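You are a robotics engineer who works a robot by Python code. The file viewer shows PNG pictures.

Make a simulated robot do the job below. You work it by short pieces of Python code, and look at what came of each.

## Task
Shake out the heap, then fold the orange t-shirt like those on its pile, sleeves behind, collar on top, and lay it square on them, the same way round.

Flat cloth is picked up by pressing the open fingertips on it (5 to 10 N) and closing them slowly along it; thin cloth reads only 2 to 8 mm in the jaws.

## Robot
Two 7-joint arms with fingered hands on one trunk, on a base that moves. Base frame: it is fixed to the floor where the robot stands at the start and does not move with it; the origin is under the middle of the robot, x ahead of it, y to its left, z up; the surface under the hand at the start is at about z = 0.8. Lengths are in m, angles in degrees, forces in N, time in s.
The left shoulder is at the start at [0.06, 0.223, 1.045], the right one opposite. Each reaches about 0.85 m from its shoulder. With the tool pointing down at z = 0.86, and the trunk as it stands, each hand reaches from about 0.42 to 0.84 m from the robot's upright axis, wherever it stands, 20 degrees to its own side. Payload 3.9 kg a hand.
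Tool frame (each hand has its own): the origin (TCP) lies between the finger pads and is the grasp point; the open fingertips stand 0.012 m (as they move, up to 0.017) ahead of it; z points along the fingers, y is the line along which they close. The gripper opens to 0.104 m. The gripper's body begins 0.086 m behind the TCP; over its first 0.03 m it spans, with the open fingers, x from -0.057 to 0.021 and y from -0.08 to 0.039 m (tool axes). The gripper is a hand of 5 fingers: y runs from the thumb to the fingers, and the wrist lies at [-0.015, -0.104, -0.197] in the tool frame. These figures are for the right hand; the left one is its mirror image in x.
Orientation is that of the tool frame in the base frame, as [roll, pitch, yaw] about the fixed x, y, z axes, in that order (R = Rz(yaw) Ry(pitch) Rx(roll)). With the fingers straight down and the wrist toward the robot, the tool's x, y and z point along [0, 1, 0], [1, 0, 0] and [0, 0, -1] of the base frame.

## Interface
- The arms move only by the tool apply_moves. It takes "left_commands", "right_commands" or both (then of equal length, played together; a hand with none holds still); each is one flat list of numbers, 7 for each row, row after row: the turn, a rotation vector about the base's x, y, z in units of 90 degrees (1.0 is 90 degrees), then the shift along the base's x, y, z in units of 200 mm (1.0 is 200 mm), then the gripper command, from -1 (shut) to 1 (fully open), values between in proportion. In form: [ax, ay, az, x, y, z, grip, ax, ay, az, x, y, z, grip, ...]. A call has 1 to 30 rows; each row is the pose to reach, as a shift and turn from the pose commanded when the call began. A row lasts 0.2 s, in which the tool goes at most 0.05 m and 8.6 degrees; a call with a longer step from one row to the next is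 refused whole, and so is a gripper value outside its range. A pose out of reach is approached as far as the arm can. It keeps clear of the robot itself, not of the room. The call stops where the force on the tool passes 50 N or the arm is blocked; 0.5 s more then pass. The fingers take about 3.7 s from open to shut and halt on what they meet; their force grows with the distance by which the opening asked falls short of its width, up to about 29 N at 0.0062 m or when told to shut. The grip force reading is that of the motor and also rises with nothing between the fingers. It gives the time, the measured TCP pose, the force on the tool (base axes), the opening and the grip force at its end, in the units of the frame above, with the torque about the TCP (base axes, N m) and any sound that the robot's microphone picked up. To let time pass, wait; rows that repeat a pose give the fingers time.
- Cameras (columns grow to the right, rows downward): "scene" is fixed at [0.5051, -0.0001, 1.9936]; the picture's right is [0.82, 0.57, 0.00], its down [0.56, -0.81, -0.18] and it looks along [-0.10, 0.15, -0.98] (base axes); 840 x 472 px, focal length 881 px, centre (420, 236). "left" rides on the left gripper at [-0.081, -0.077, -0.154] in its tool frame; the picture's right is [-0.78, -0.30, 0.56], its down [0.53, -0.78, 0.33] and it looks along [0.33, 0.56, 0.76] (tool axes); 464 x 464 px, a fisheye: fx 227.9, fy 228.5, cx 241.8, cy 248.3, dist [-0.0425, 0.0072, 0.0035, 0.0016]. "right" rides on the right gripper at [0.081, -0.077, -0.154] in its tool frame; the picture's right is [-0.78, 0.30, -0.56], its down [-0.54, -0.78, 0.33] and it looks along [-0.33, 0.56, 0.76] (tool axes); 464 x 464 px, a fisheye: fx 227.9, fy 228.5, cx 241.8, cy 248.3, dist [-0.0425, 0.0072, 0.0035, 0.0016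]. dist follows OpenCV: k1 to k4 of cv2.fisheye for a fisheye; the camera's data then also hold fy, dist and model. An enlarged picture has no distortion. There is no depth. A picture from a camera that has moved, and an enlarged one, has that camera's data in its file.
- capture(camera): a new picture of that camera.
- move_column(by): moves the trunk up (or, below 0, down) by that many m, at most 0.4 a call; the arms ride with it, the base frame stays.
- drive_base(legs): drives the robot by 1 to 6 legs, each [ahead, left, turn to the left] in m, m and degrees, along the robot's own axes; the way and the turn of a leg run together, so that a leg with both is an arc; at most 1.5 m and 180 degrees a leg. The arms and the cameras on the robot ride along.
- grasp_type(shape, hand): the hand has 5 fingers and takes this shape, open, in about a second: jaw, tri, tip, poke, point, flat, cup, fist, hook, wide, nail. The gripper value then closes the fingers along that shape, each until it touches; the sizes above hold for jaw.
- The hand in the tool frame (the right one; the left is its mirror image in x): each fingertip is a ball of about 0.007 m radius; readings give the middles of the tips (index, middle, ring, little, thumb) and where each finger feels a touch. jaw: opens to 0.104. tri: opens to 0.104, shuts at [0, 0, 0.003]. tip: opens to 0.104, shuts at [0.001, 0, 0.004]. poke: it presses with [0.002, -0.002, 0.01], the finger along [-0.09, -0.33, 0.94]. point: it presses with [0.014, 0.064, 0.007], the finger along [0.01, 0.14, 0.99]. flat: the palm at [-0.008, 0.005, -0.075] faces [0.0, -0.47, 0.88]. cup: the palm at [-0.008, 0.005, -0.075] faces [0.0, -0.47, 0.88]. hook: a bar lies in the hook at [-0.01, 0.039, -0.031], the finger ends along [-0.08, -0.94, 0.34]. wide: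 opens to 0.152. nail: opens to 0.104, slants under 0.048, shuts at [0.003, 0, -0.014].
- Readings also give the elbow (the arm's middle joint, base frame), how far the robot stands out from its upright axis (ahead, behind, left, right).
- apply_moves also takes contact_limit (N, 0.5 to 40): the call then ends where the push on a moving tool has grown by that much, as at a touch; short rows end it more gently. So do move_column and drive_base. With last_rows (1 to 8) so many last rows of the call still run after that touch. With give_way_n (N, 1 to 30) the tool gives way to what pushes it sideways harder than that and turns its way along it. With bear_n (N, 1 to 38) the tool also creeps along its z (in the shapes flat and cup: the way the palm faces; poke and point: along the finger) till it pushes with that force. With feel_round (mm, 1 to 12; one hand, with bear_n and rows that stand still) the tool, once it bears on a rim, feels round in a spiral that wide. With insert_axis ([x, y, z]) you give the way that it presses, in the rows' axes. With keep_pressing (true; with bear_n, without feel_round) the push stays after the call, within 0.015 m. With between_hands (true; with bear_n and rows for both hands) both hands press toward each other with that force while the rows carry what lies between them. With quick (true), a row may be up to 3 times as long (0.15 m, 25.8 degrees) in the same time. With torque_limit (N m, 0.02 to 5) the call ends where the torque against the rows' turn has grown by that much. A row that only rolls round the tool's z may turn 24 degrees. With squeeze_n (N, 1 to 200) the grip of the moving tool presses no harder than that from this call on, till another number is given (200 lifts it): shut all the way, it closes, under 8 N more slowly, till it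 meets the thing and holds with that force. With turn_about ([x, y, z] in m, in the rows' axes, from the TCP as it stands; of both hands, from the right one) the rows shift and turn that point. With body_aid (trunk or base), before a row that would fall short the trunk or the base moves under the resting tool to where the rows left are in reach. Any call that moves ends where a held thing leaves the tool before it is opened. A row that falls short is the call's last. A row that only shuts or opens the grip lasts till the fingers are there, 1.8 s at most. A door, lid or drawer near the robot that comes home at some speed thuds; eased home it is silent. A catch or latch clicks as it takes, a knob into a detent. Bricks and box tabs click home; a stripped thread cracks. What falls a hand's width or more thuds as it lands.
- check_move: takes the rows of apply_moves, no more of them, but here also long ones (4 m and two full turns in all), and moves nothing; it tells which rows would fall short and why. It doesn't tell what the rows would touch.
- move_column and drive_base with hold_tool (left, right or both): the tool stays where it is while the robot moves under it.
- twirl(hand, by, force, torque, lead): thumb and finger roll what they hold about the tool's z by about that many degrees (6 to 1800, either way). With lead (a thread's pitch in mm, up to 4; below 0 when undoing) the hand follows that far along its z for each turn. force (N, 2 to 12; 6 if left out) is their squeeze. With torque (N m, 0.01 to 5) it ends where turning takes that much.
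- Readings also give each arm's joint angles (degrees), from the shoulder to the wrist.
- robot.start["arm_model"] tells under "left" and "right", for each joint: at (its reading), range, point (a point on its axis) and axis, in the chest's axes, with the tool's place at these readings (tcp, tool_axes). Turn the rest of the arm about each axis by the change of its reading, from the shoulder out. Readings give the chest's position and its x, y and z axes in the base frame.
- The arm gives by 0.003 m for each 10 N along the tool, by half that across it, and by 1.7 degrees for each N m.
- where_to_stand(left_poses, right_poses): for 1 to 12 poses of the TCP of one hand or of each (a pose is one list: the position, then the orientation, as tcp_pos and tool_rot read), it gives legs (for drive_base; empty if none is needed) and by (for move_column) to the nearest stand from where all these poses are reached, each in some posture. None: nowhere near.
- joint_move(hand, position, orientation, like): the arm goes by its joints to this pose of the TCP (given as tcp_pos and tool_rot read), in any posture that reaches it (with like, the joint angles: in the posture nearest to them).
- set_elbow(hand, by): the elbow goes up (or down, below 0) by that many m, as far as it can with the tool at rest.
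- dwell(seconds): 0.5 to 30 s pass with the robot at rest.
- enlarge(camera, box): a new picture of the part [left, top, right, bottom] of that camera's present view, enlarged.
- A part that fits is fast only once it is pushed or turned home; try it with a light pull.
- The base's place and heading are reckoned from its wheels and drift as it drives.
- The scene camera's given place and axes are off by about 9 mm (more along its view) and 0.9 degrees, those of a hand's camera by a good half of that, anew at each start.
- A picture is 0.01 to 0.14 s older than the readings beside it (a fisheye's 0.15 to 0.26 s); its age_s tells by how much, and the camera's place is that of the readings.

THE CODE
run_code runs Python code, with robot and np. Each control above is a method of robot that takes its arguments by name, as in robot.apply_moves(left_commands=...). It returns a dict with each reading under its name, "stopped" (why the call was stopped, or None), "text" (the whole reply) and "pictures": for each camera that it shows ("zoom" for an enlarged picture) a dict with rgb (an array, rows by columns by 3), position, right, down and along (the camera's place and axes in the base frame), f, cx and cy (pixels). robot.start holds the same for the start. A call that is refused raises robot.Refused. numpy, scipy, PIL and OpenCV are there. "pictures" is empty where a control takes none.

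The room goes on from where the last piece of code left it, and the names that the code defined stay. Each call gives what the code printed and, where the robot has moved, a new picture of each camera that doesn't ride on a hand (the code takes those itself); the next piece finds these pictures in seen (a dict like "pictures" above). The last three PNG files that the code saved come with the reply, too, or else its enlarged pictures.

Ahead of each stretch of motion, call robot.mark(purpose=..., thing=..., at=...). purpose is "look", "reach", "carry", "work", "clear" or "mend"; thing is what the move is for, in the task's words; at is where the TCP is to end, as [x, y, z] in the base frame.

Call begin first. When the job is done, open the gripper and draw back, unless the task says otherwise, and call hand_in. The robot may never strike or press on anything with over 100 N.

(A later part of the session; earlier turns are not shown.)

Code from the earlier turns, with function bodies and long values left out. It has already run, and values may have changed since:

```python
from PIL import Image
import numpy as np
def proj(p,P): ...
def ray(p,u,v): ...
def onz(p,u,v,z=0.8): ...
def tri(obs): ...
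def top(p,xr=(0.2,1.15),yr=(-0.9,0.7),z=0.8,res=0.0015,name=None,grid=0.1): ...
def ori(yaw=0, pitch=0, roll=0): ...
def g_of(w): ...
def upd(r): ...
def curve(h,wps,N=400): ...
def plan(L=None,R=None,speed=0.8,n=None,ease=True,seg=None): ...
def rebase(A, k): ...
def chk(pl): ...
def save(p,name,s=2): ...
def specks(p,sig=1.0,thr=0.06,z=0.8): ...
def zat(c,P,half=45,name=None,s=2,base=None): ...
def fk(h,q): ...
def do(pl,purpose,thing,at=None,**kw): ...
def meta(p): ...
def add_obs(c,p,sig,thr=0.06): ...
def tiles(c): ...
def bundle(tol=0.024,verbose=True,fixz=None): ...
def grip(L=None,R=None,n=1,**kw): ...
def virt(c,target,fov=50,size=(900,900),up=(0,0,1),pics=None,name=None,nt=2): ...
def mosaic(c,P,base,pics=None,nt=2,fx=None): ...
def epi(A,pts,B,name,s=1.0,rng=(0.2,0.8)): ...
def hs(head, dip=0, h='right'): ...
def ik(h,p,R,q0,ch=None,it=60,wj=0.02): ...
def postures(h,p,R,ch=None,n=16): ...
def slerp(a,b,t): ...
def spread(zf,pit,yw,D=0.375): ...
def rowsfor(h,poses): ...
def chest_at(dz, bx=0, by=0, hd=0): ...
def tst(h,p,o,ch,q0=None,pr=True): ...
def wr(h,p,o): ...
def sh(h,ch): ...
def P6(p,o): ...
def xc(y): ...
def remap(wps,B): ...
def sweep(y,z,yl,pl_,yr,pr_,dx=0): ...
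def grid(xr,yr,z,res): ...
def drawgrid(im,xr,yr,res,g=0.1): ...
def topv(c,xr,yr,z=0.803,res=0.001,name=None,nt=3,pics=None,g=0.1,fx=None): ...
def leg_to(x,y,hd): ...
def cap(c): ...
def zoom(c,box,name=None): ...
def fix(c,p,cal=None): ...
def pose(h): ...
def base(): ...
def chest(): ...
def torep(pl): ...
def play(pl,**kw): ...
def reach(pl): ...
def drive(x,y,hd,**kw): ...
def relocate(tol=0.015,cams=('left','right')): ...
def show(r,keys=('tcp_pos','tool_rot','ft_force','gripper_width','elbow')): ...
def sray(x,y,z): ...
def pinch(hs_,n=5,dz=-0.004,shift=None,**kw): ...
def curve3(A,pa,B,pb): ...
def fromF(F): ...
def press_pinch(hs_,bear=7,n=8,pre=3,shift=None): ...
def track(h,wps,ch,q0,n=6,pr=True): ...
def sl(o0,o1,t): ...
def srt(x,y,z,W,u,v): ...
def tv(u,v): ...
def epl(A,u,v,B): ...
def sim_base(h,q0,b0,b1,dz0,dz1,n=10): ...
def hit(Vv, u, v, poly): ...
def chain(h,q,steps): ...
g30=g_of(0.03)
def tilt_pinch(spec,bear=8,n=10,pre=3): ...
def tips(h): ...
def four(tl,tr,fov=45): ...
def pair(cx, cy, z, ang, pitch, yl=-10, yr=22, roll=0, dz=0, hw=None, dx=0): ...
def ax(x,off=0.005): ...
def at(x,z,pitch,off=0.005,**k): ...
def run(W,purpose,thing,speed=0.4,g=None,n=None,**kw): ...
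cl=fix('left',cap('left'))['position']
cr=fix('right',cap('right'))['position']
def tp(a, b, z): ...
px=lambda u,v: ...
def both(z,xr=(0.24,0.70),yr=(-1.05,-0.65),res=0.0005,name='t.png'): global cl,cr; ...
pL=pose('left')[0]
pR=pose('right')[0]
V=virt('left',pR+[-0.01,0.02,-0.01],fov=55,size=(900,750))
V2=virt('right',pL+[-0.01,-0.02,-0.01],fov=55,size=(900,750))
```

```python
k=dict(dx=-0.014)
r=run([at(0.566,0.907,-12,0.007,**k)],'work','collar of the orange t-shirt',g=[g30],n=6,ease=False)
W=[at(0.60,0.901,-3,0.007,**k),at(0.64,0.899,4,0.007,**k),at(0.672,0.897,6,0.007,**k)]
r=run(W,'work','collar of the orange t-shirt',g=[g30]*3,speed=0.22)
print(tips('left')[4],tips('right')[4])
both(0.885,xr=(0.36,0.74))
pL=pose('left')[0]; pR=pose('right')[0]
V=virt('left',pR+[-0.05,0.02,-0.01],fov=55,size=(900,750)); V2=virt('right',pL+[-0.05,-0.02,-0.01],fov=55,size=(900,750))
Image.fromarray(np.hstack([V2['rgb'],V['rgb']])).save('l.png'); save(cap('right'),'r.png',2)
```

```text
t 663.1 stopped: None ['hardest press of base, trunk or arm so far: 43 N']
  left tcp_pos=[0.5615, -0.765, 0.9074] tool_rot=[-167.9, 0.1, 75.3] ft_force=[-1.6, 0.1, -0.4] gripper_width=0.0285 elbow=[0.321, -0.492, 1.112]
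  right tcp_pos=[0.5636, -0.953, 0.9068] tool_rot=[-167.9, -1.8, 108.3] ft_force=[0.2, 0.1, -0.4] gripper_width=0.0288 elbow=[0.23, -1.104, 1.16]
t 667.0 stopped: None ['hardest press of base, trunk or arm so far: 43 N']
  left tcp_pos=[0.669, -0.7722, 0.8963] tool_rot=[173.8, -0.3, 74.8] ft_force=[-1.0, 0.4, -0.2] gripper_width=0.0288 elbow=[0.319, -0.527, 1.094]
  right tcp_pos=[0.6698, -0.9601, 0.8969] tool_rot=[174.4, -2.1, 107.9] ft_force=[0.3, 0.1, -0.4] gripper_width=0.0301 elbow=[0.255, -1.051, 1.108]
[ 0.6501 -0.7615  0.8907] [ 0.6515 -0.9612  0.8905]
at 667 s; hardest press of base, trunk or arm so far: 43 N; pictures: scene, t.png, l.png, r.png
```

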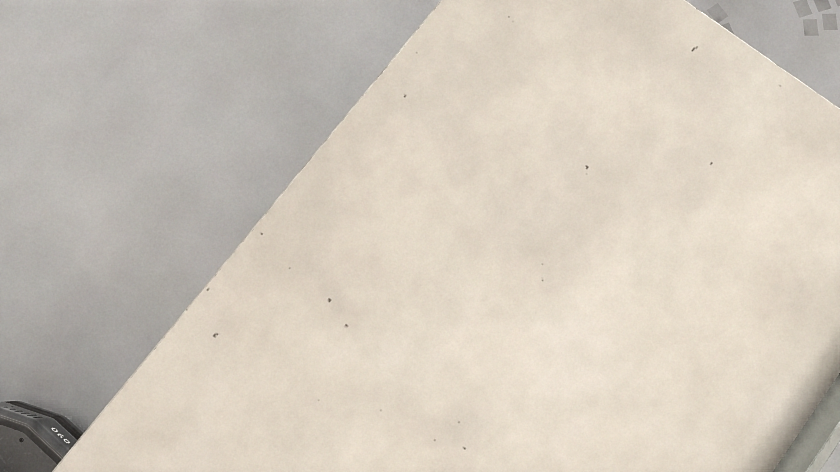

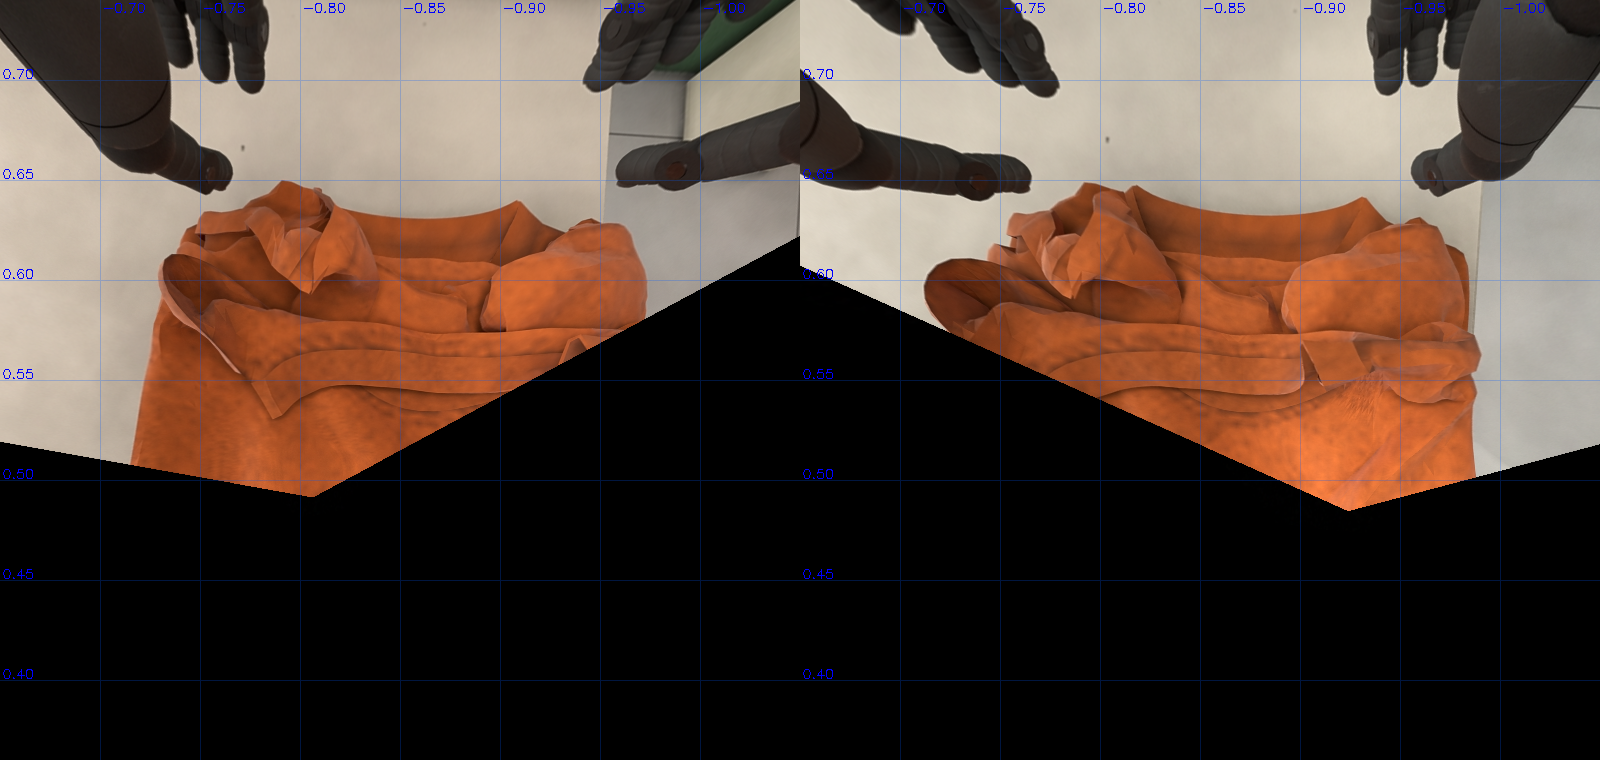

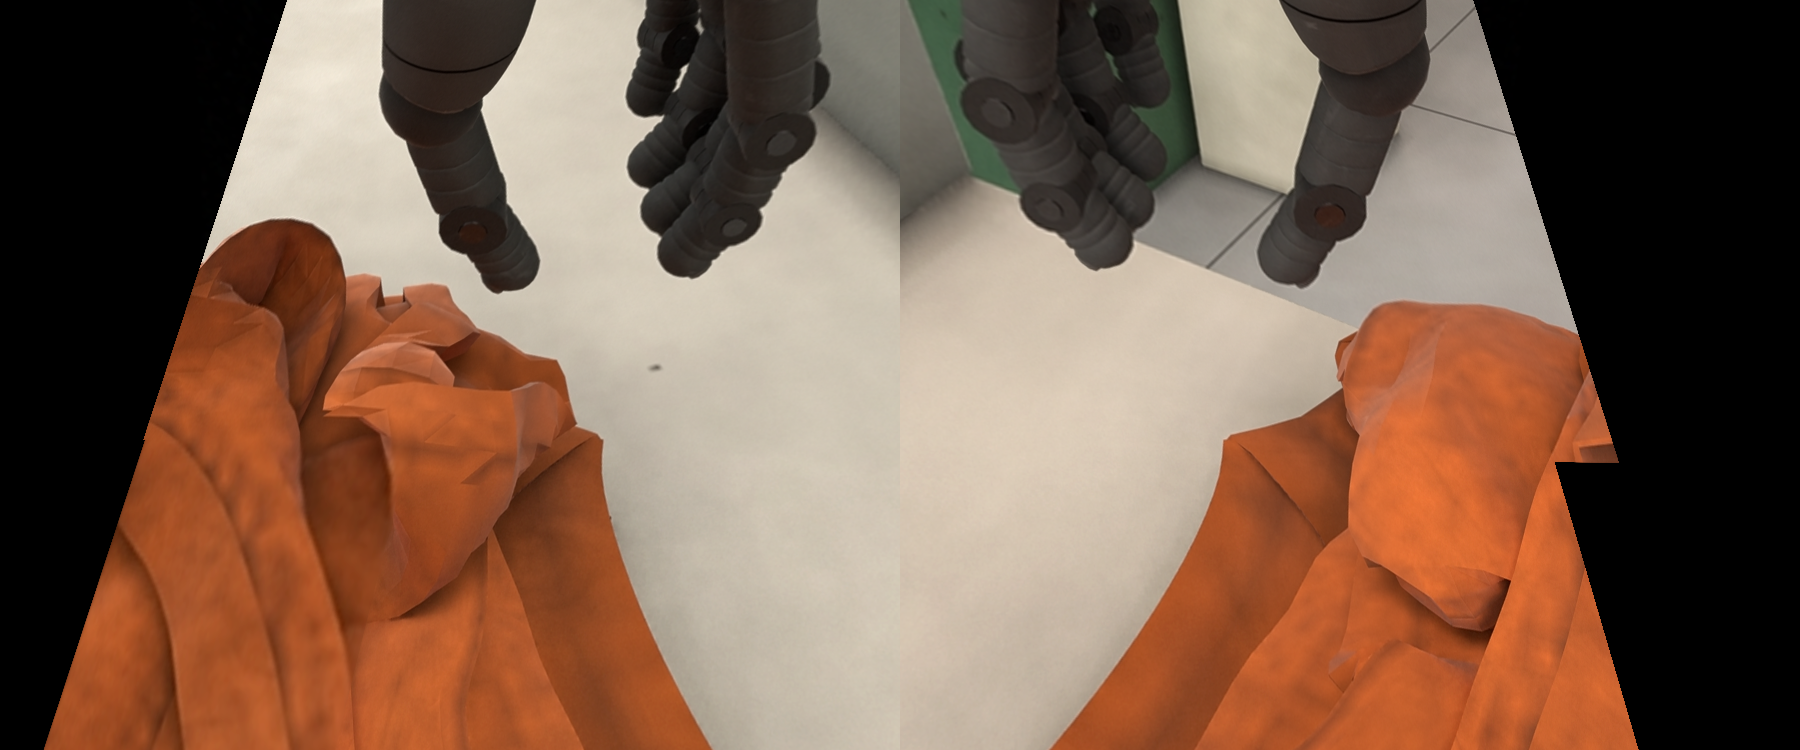

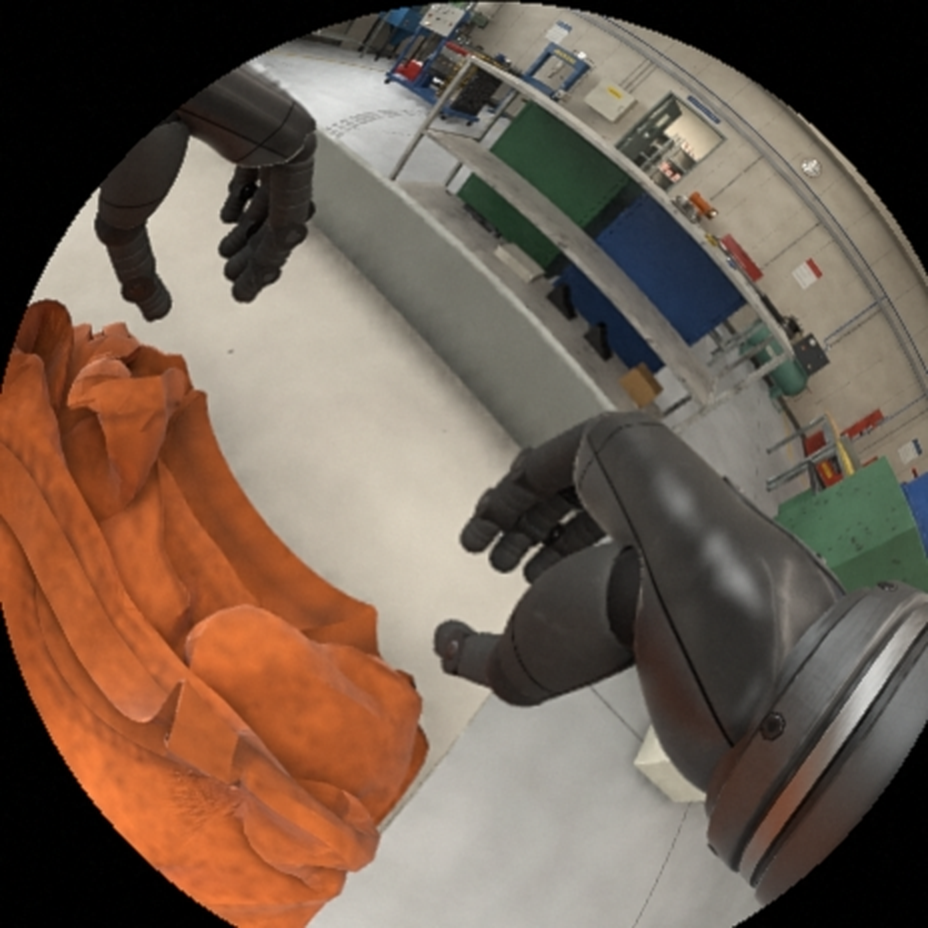

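```python
def at2(x,z,pitch,hw=0.085,off=0.008,yl=-19,yr=22,dx=0,rl=0,rr=3):
    a,b=pair(x,ax(x,off),z,-3.5,pitch,yl,yr,rr,hw=hw,dx=dx)
    return (a[0],ori(-3.5+yl,pitch,rl)),b
g10=g_of(0.012)
W=[at2(0.66,0.945,4,0.092,yl=-13),at2(0.58,0.975,2,0.088,yl=-16),at2(0.505,0.965,0,0.085)]
r=run(W,'reach','collar of the orange t-shirt',g=[g30,g_of(0.02),g10],speed=0.6)
both(0.89,xr=(0.28,0.70))
V=virt('left',(0.56,-0.93,0.89),fov=45,size=(900,750)); V2=virt('right',(0.56,-0.78,0.89),fov=45,size=(900,750))
Image.fromarray(np.hstack([V2['rgb'],V['rgb']])).save('l.png'); save(cap('right'),'r.png',2)
```

```text
t 670.1 stopped: None ['hardest press of base, trunk or arm so far: 43 N']
  left tcp_pos=[0.5072, -0.769, 0.9654] tool_rot=[179.8, 0.2, 67.7] ft_force=[-1.0, 0.1, -0.1] gripper_width=0.0118 elbow=[0.311, -0.43, 1.133]
  right tcp_pos=[0.4953, -0.9384, 0.9656] tool_rot=[179.6, -3.2, 108.2] ft_force=[0.5, -0.3, -0.4] gripper_width=0.0115 elbow=[0.163, -1.18, 1.198]
at 670 s; hardest press of base, trunk or arm so far: 43 N; pictures: scene, t.png, l.png, r.png
```

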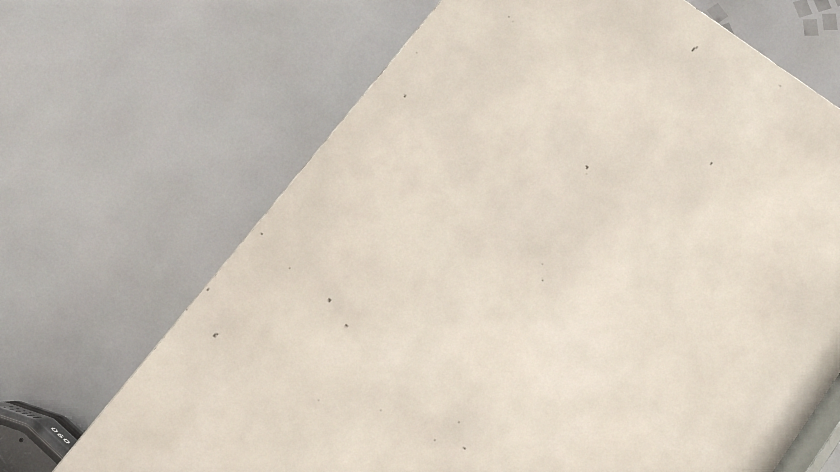

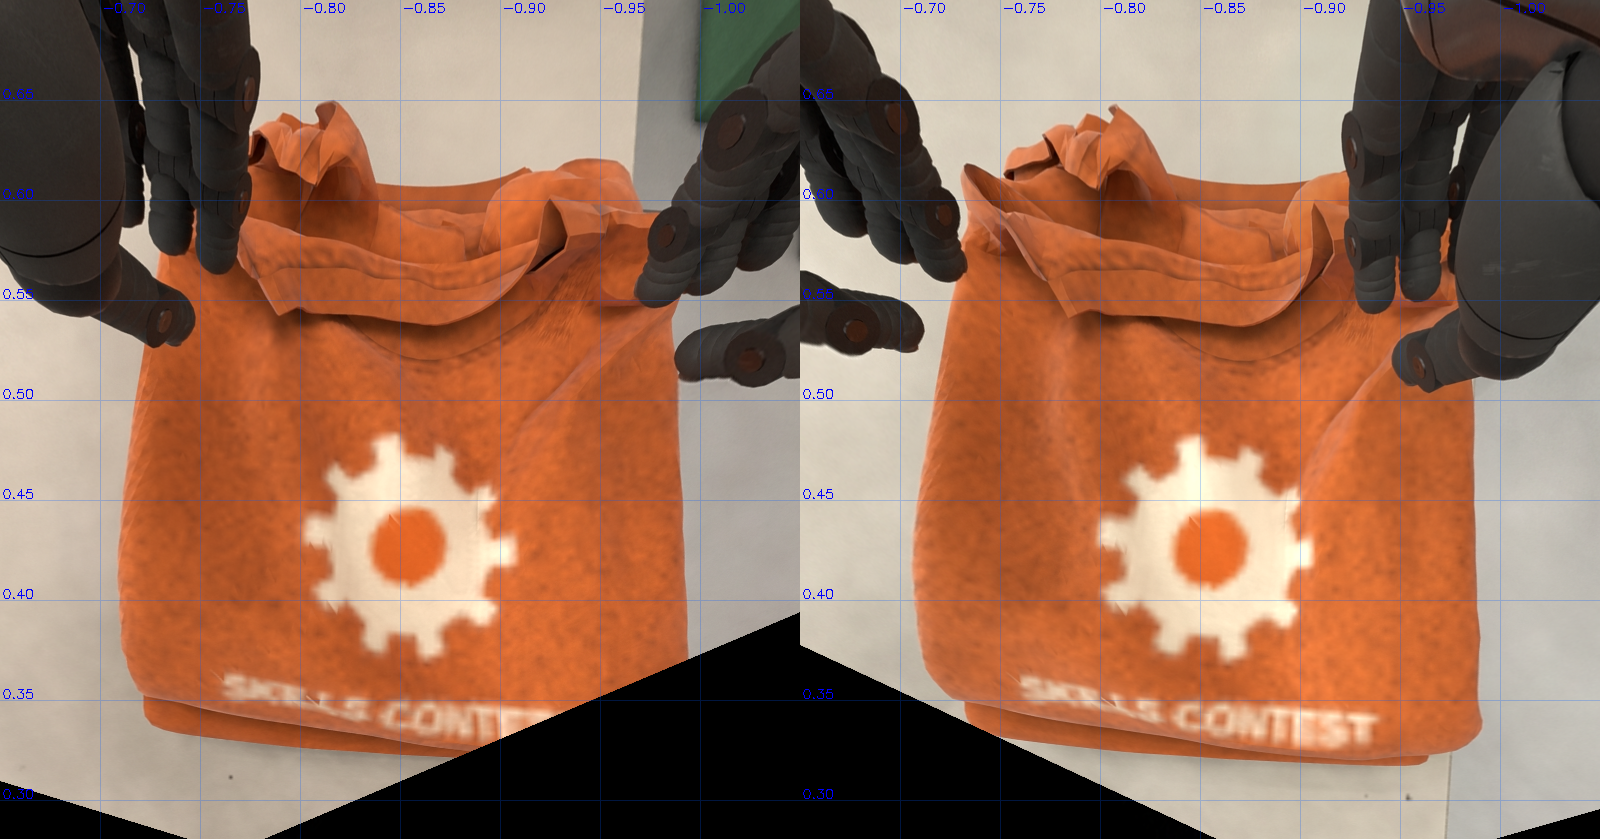

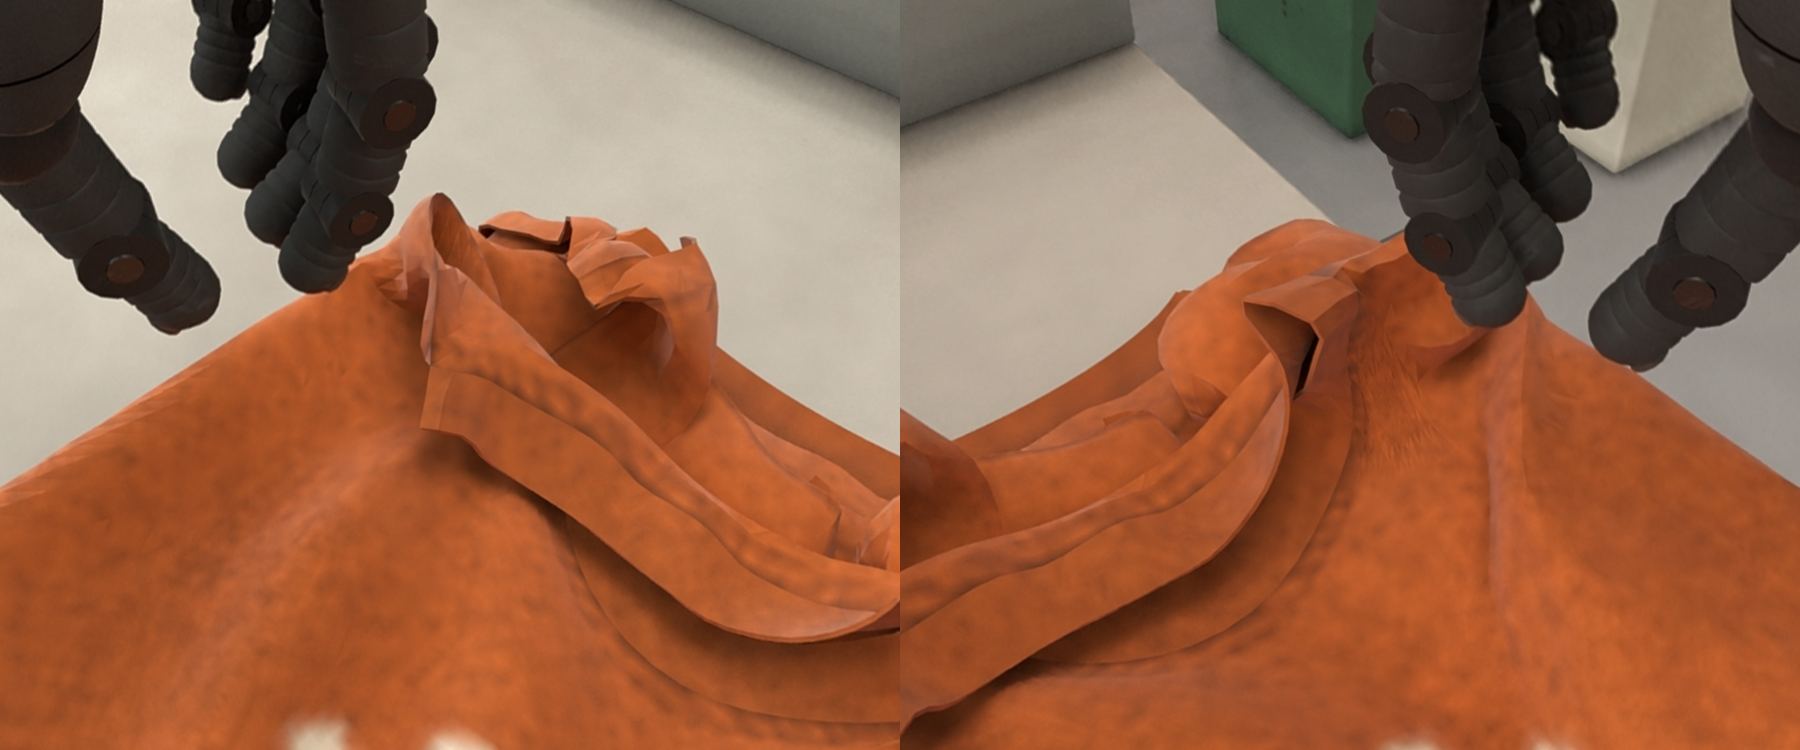

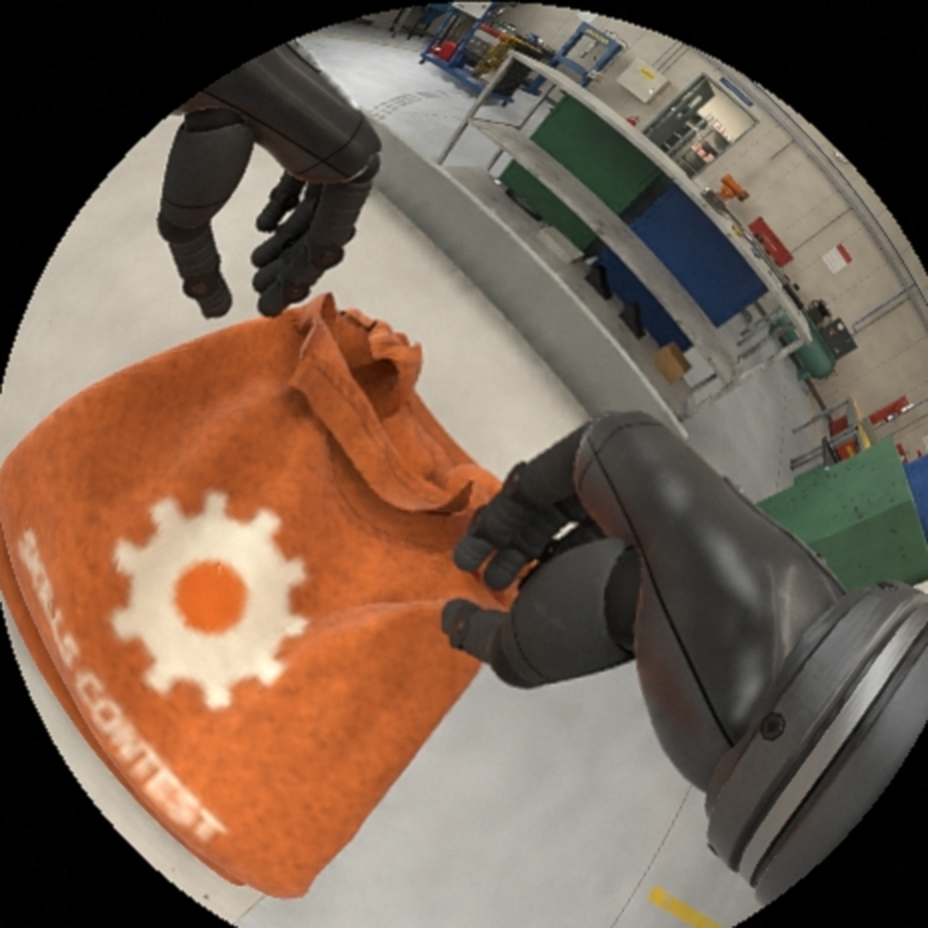

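```python
px=lambda u,v:(0.70-v*0.0005,-0.65-u*0.0005)
for nm,a_,b_ in [('gear centre',(408,547),(1211-800,548)),('tooth top L',(386,436),(1191-800,438)),('tooth top R',(445,448),(1251-800,450)),('tooth L',(305,530),(1099-800,529)),('L collar tip',(277,316),(1066-800,317)),('R collar tip',(550,200),(1314-800,205)),('band mid',(430,325),(1240-800,326)),('neck low',(430,360),(1250-800,360)),('hem flap tip',(333,102),(1113-800,105)),('hem flap fold',(314,183),(1098-800,188)),('text S',(226,680),(1022-800,680))]:
    print(nm,tp(px(*a_),px(*b_),0.89))
Va=virt('left',(0.56,-0.78,0.89),fov=45,size=(900,750)); Vb=virt('right',(0.56,-0.93,0.89),fov=45,size=(900,750))
Image.fromarray(np.hstack([Va['rgb'],Vb['rgb']])).save('l.png')
```

```text
gear centre [ 0.4265 -0.8549  0.886 ]
tooth top L [ 0.4836 -0.8441  0.8834]
tooth top R [ 0.4778 -0.8749  0.8821]
tooth L [ 0.4344 -0.8026  0.8978]
L collar tip [ 0.5336 -0.7896  0.904 ]
R collar tip [ 0.5679 -0.9047  0.927 ]
band mid [ 0.5448 -0.8687  0.8765]
neck low [ 0.5339 -0.8728  0.8612]
hem flap tip [ 0.6232 -0.8153  0.9138]
hem flap fold [ 0.5897 -0.8069  0.9101]
text S [ 0.3612 -0.764   0.8953]
at 670 s; hardest press of base, trunk or arm so far: 43 N; pictures: l.png
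```

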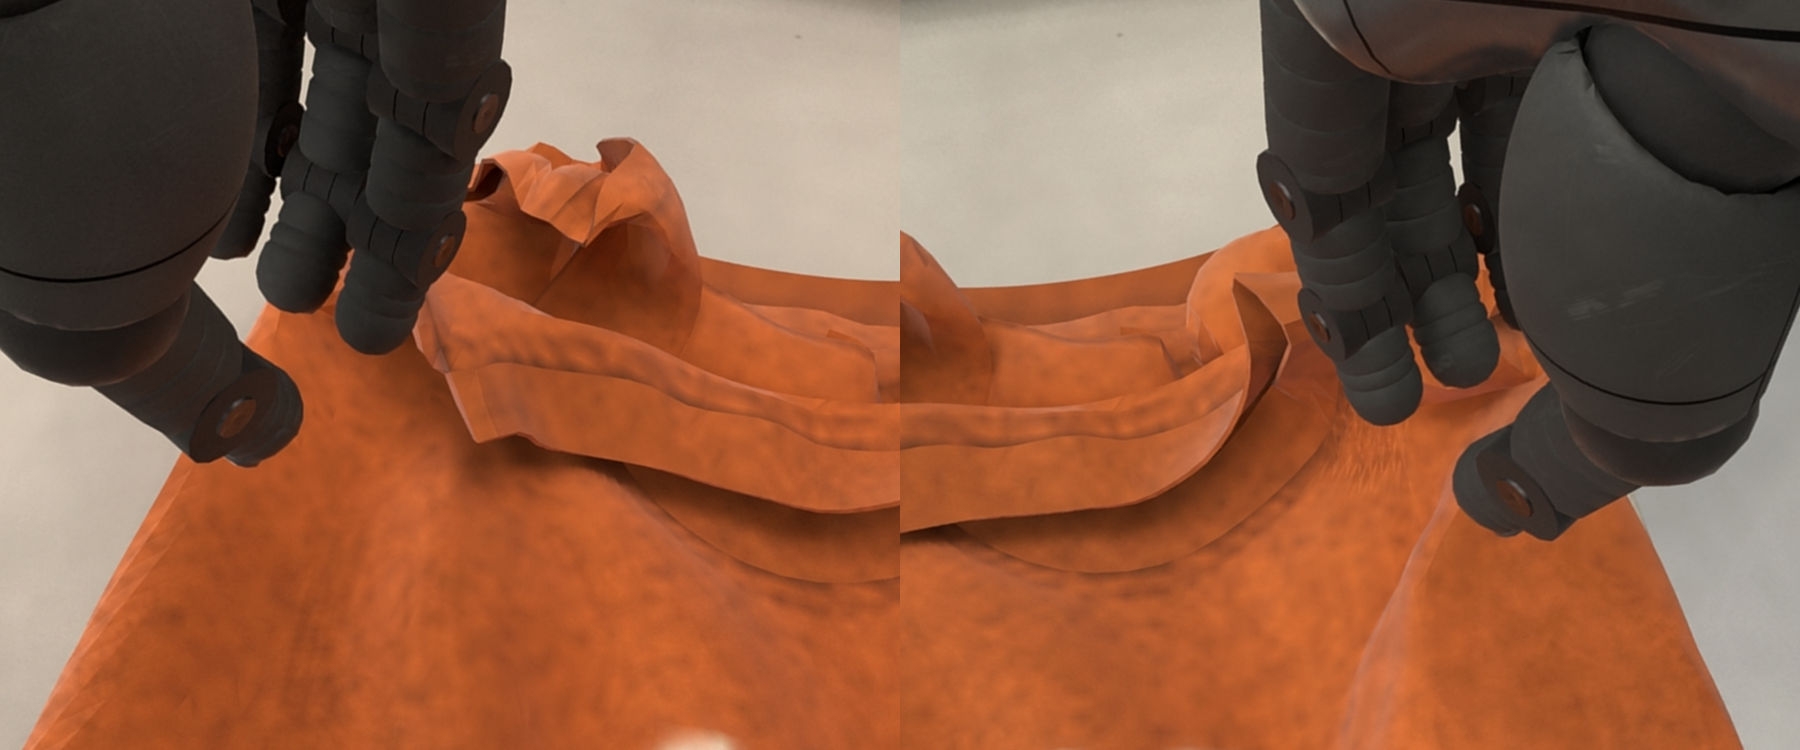

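```python
oL=ori(-25,-8,-2); oR=ori(22,-8,4)
Lp=[(0.503,-0.772,0.925),(0.512,-0.773,0.9115),(0.535,-0.774,0.9105),(0.568,-0.776,0.9195),(0.603,-0.778,0.9235),(0.633,-0.780,0.917),(0.655,-0.781,0.917),(0.665,-0.778,0.955)]
Rp=[(0.515,-0.929,0.93),(0.526,-0.928,0.9155),(0.548,-0.928,0.9145),(0.578,-0.930,0.918),(0.608,-0.932,0.918),(0.633,-0.934,0.910),(0.652,-0.935,0.910),(0.658,-0.94,0.955)]
pl=plan(L=[(p,oL,g10) for p in Lp],R=[(p,oR,g10) for p in Rp],speed=0.25)
print(len(pl['left']),reach(pl))
```

```text
32 (False, 'left hand would fall short: row 23, 24, 25, 26, 27, 28, 29, 30 (row 23: the arm is stretched; short by 0.005 m and 0.0 degrees; the last pose is in reach with the trunk moved by -0.1 m; with body_aid the robot looks for a place from which the rows are in reach)\nright hand would fall short: row 23, 24, 25, 26, 27, 28, 29, 30 (row 23: the arm is stretched; short by 0.012 m and 0.0 degrees; the last pose is in reach with the trunk moved by -0.15 m; with body_aid the robot looks for a place from which the rows are in reach)')
at 670 s; hardest press of base, trunk or arm so far: 43 N; pictures: scene
```

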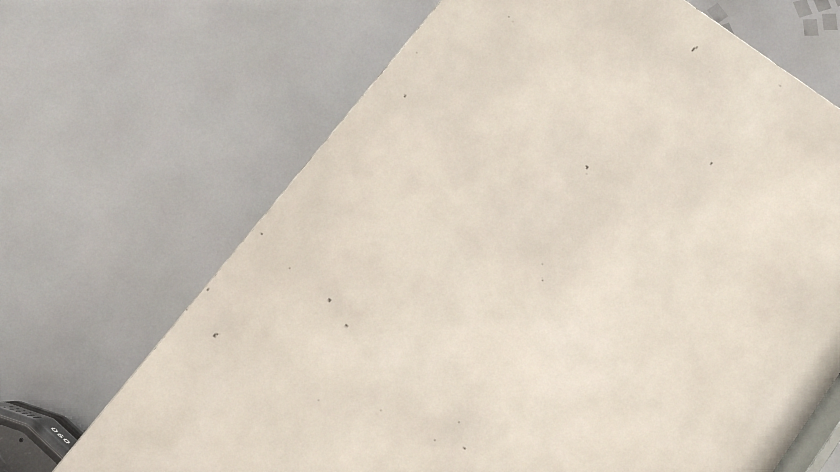

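```python
ps=[-6,-8,-8,-5,-1,3,5,8]
pl=plan(L=[(p,ori(-25,q,-2),g10) for p,q in zip(Lp,ps)],R=[(p,ori(22,q,4),g10) for p,q in zip(Rp,ps)],speed=0.28)
print(len(pl['left']),reach(pl))
r=do(pl,'work','collar of the orange t-shirt')
both(0.89,xr=(0.40,0.74))
V=virt('left',(0.61,-0.93,0.89),fov=50,size=(900,750)); V2=virt('right',(0.61,-0.78,0.89),fov=50,size=(900,750))
Image.fromarray(np.hstack([V2['rgb'],V['rgb']])).save('l.png'); save(cap('right'),'r.png',2)
```

```text
26 (True, 'every row is in reach')
t 676.3 stopped: None ['hardest press of base, trunk or arm so far: 43 N']
  left tcp_pos=[0.6616, -0.7824, 0.9549] tool_rot=[172.4, 1.8, 64.8] ft_force=[-1.3, 0.2, -0.3] gripper_width=0.0118 elbow=[0.32, -0.511, 1.1129]
  right tcp_pos=[0.6559, -0.9447, 0.9548] tool_rot=[172.3, -3.9, 111.8] ft_force=[0.4, -0.1, -0.6] gripper_width=0.0118 elbow=[0.245, -1.078, 1.139]
at 676 s; hardest press of base, trunk or arm so far: 43 N; pictures: scene, t.png, l.png, r.png
```

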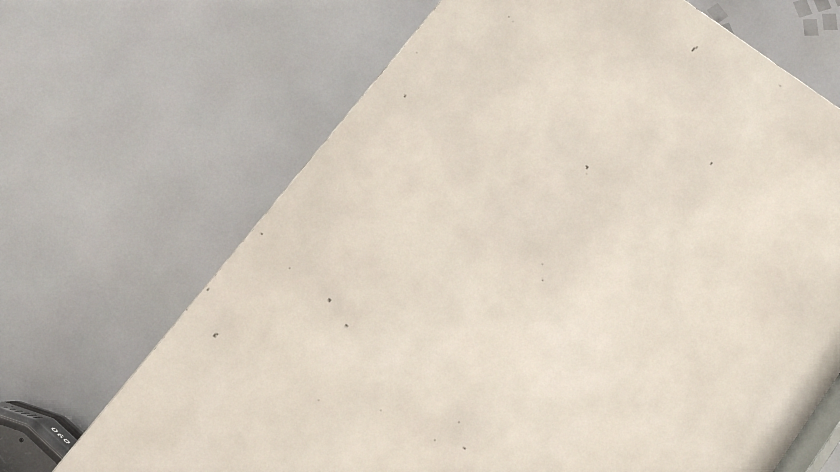

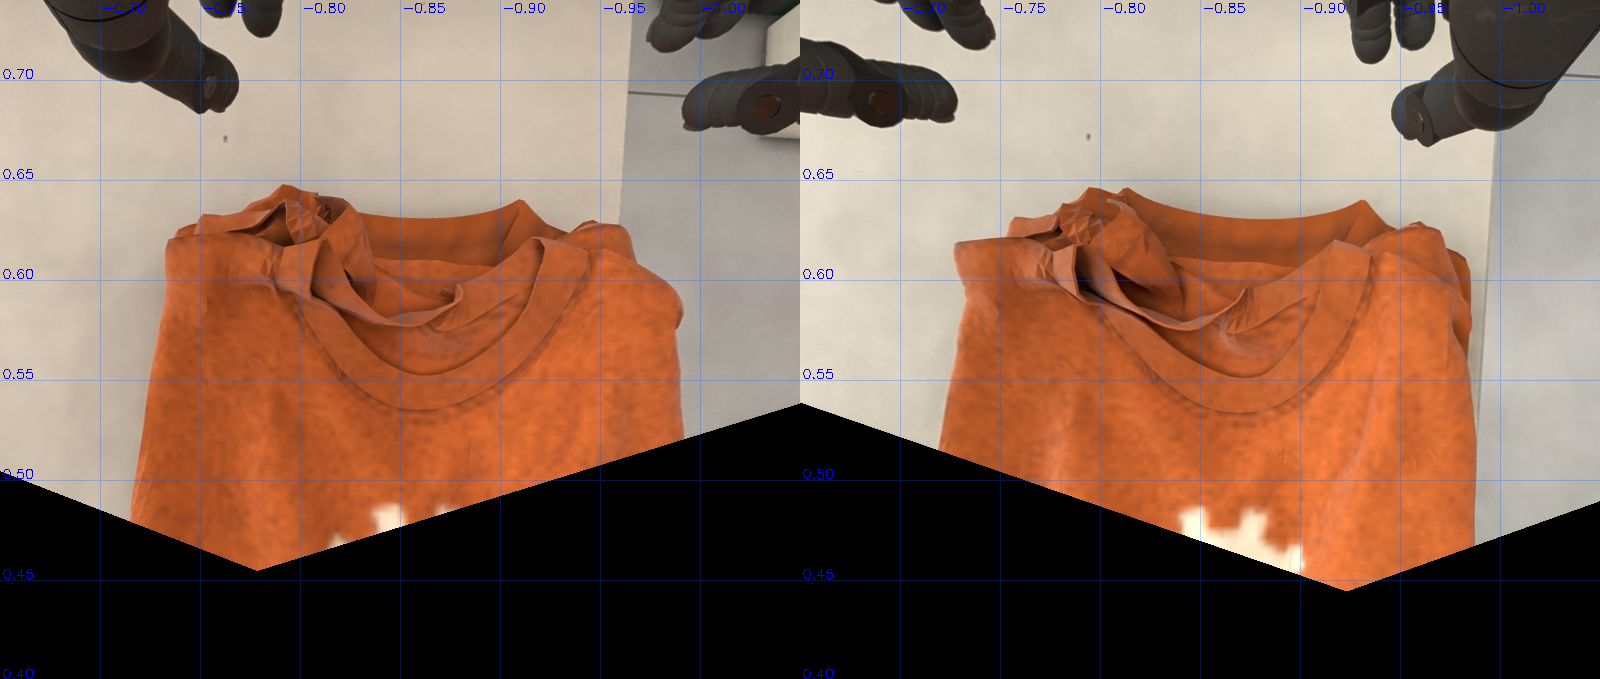

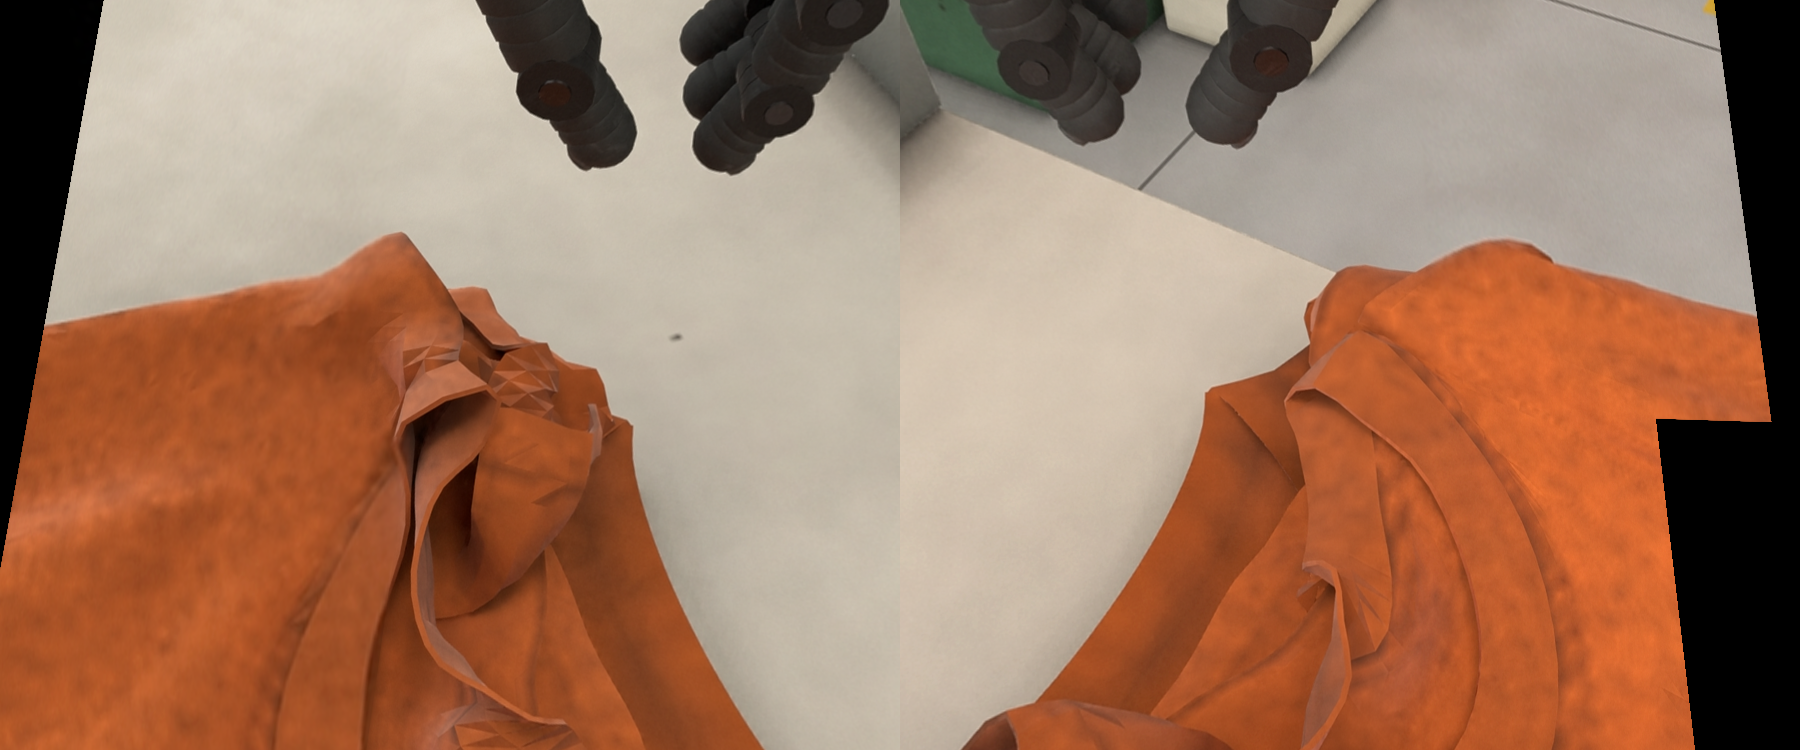

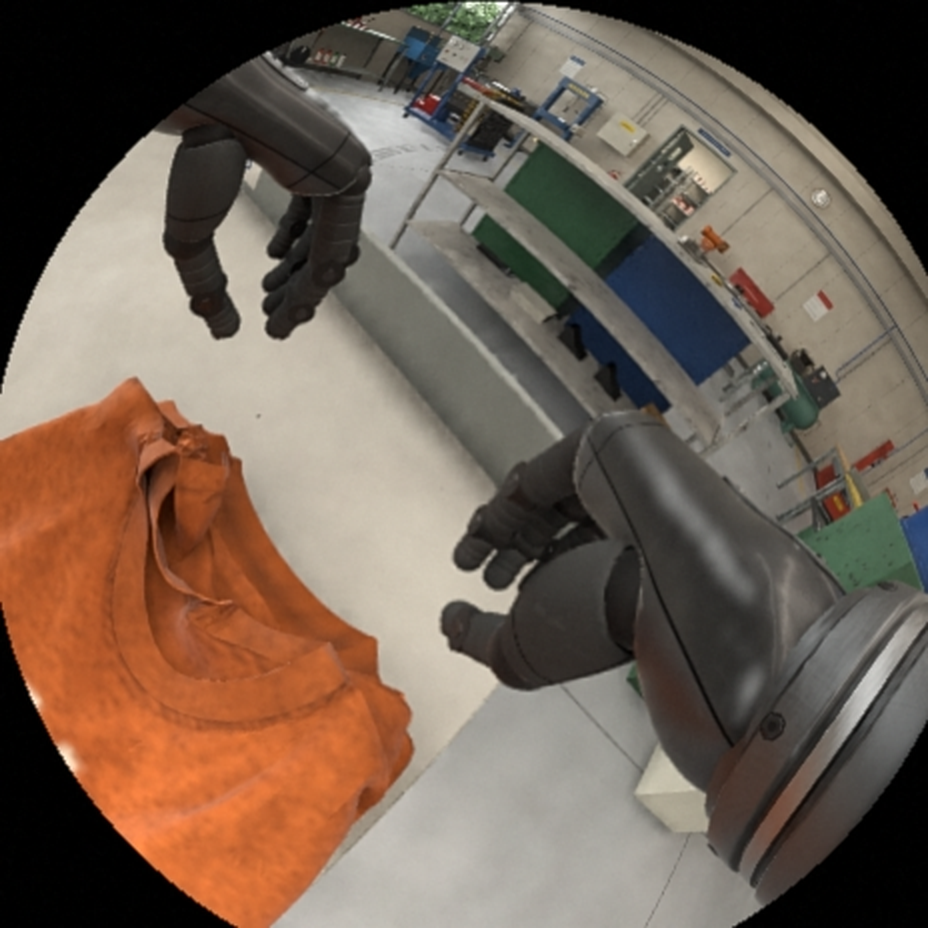

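```python
Va=virt('left',(0.61,-0.79,0.89),fov=34,size=(900,900),up=(1,0,0.2)); Vb=virt('right',(0.61,-0.79,0.89),fov=34,size=(900,900),up=(1,0,0.2))
Image.fromarray(np.hstack([Va['rgb'],Vb['rgb']])).save('l.png')
px=lambda u,v:(0.74-v*0.0005,-0.65-u*0.0005)
for nm,a_,b_ in [('L collar tip',(325,240),(1074-800,246)),('R collar tip',(545,239),(1338-800,240)),('L corner',(167,240),(955-800,243)),('band kink',(461,285),(1247-800,288)),('hem corner',(283,185),(1092-800,188)),('hem corner2',(203,215),(1014-800,218)),('flap tip',(316,194),(1109-800,199)),('pile tip R',(521,200),(1363-800,200)),('neck low',(425,411),(1245-800,413)),('R hem',(593,221),(1419-800,223))]:
    print(nm,tp(px(*a_),px(*b_),0.89))
```

```text
L collar tip [ 0.6052 -0.8105  0.9301]
R collar tip [ 0.6182 -0.9188  0.8961]
L corner [ 0.6153 -0.7377  0.9019]
band kink [ 0.594  -0.8757  0.9022]
hem corner [ 0.6507 -0.7911  0.8815]
hem corner2 [ 0.636  -0.7489  0.8793]
flap tip [ 0.6386 -0.8079  0.8971]
pile tip R [ 0.6604 -0.9357  0.8432]
neck low [ 0.5324 -0.8687  0.8695]
R hem [ 0.6391 -0.9654  0.8636]
at 676 s; hardest press of base, trunk or arm so far: 43 N; pictures: l.png
```

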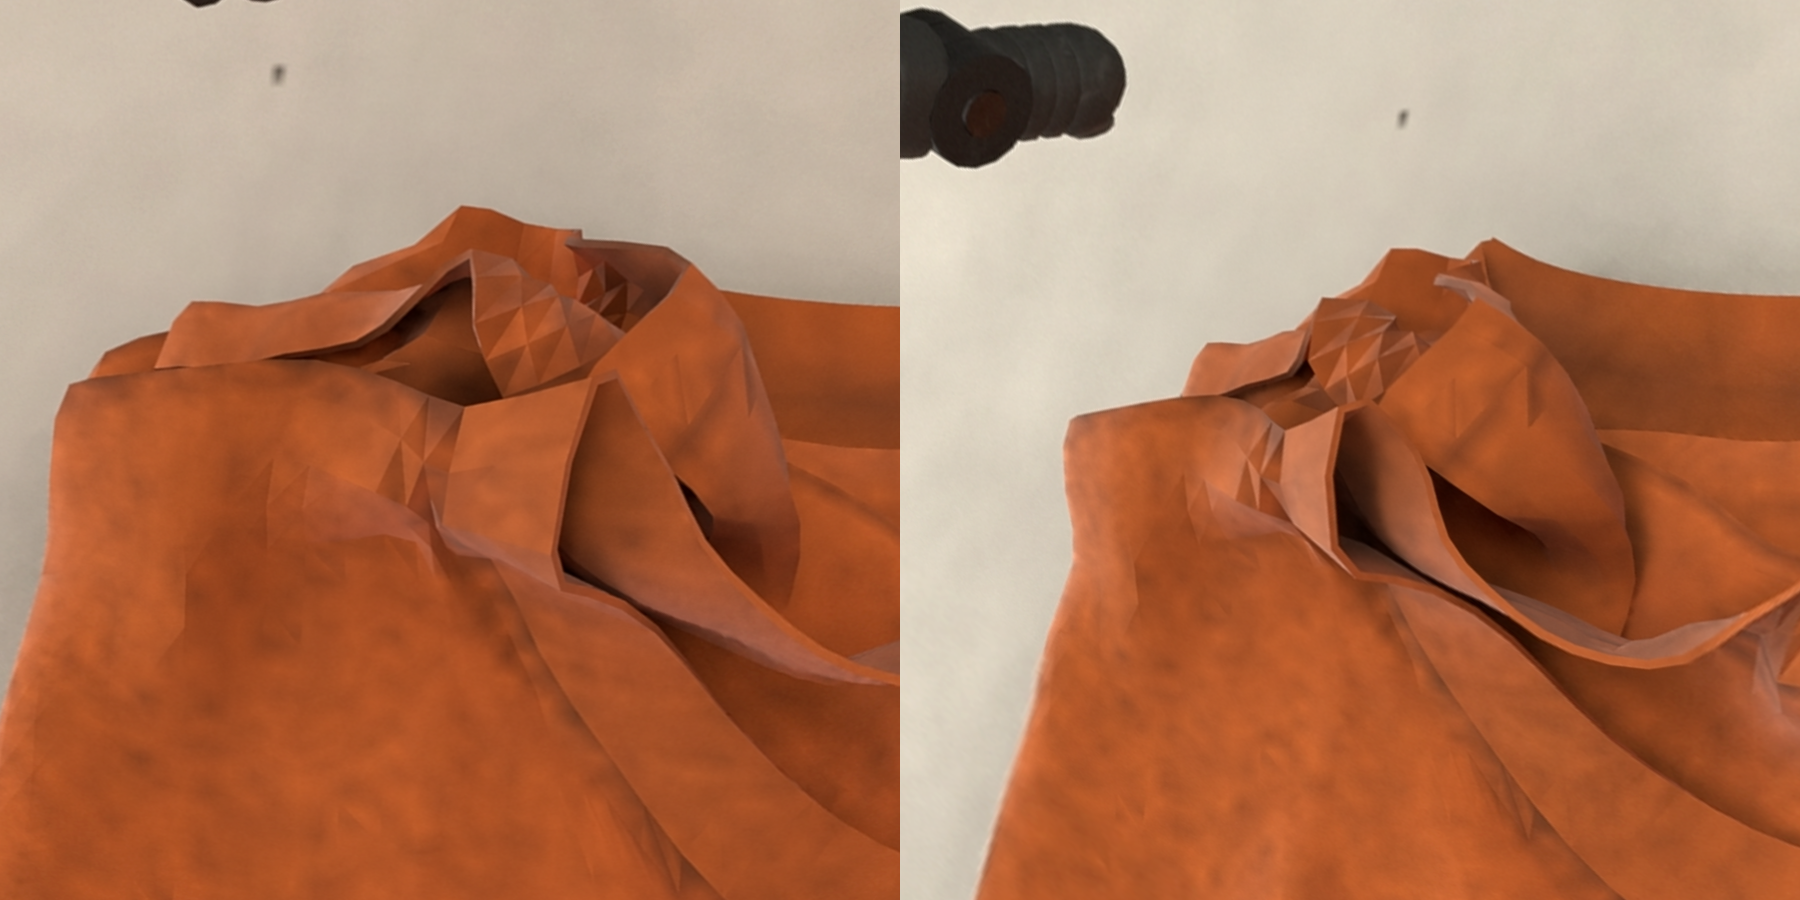

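```python
pl=plan(L=[((0.61,-0.795,0.965),ori(-20,4,0),g10),((0.566,-0.811,0.95),ori(-15,-3,0),g10),((0.564,-0.812,0.925),ori(-15,-5,0),g10)],
        R=[((0.60,-0.985,0.99),ori(24,4,4),g_of(0.025)),((0.53,-1.005,1.0),ori(22,0,3),g_of(0.04)),((0.515,-1.01,1.0),ori(22,-1,3),g_of(0.045))],speed=0.6)
print(reach(pl))
r=do(pl,'reach','collar of the orange t-shirt')
pl=plan(L=[((0.585,-0.812,0.913),ori(-15,-4,0),g10),((0.606,-0.813,0.895),ori(-15,-1,0),g10),((0.620,-0.813,0.883),ori(-15,2,0),g10),((0.628,-0.813,0.880),ori(-15,3,0),g10)],speed=0.2)
r=do(pl,'work','collar of the orange t-shirt')
Va=virt('left',(0.62,-0.80,0.88),fov=50,size=(900,800)); Vb=virt('right',(0.62,-0.80,0.88),fov=40,size=(900,800))
Image.fromarray(np.hstack([Va['rgb'],Vb['rgb']])).save('l.png')
```

```text
(True, 'every row is in reach')
t 678.6 stopped: None ['hardest press of base, trunk or arm so far: 43 N']
  left tcp_pos=[0.5612, -0.8172, 0.9251] tool_rot=[-175.0, 0.1, 75.0] ft_force=[-1.2, 0.4, 0.0] gripper_width=0.0118 elbow=[0.32, -0.52, 1.119]
  right tcp_pos=[0.5105, -1.0147, 0.9999] tool_rot=[-179.2, -3.0, 112.4] ft_force=[0.0, -0.2, -0.2] gripper_width=0.0434 elbow=[0.146, -1.198, 1.192]
t 681.2 stopped: None ['hardest press of base, trunk or arm so far: 43 N']
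  left tcp_pos=[0.6239, -0.8176, 0.8812] tool_rot=[177.1, 0.0, 74.8] ft_force=[-3.1, 0.1, 2.7] gripper_width=0.0115 elbow=[0.318, -0.542, 1.092]
  right tcp_pos=[0.5103, -1.0146, 1.0002] tool_rot=[-179.2, -3.0, 112.4] ft_force=[0.6, -0.2, -0.5] gripper_width=0.0434 elbow=[0.147, -1.197, 1.191]
at 682 s; hardest press of base, trunk or arm so far: 43 N; pictures: scene, l.png
```

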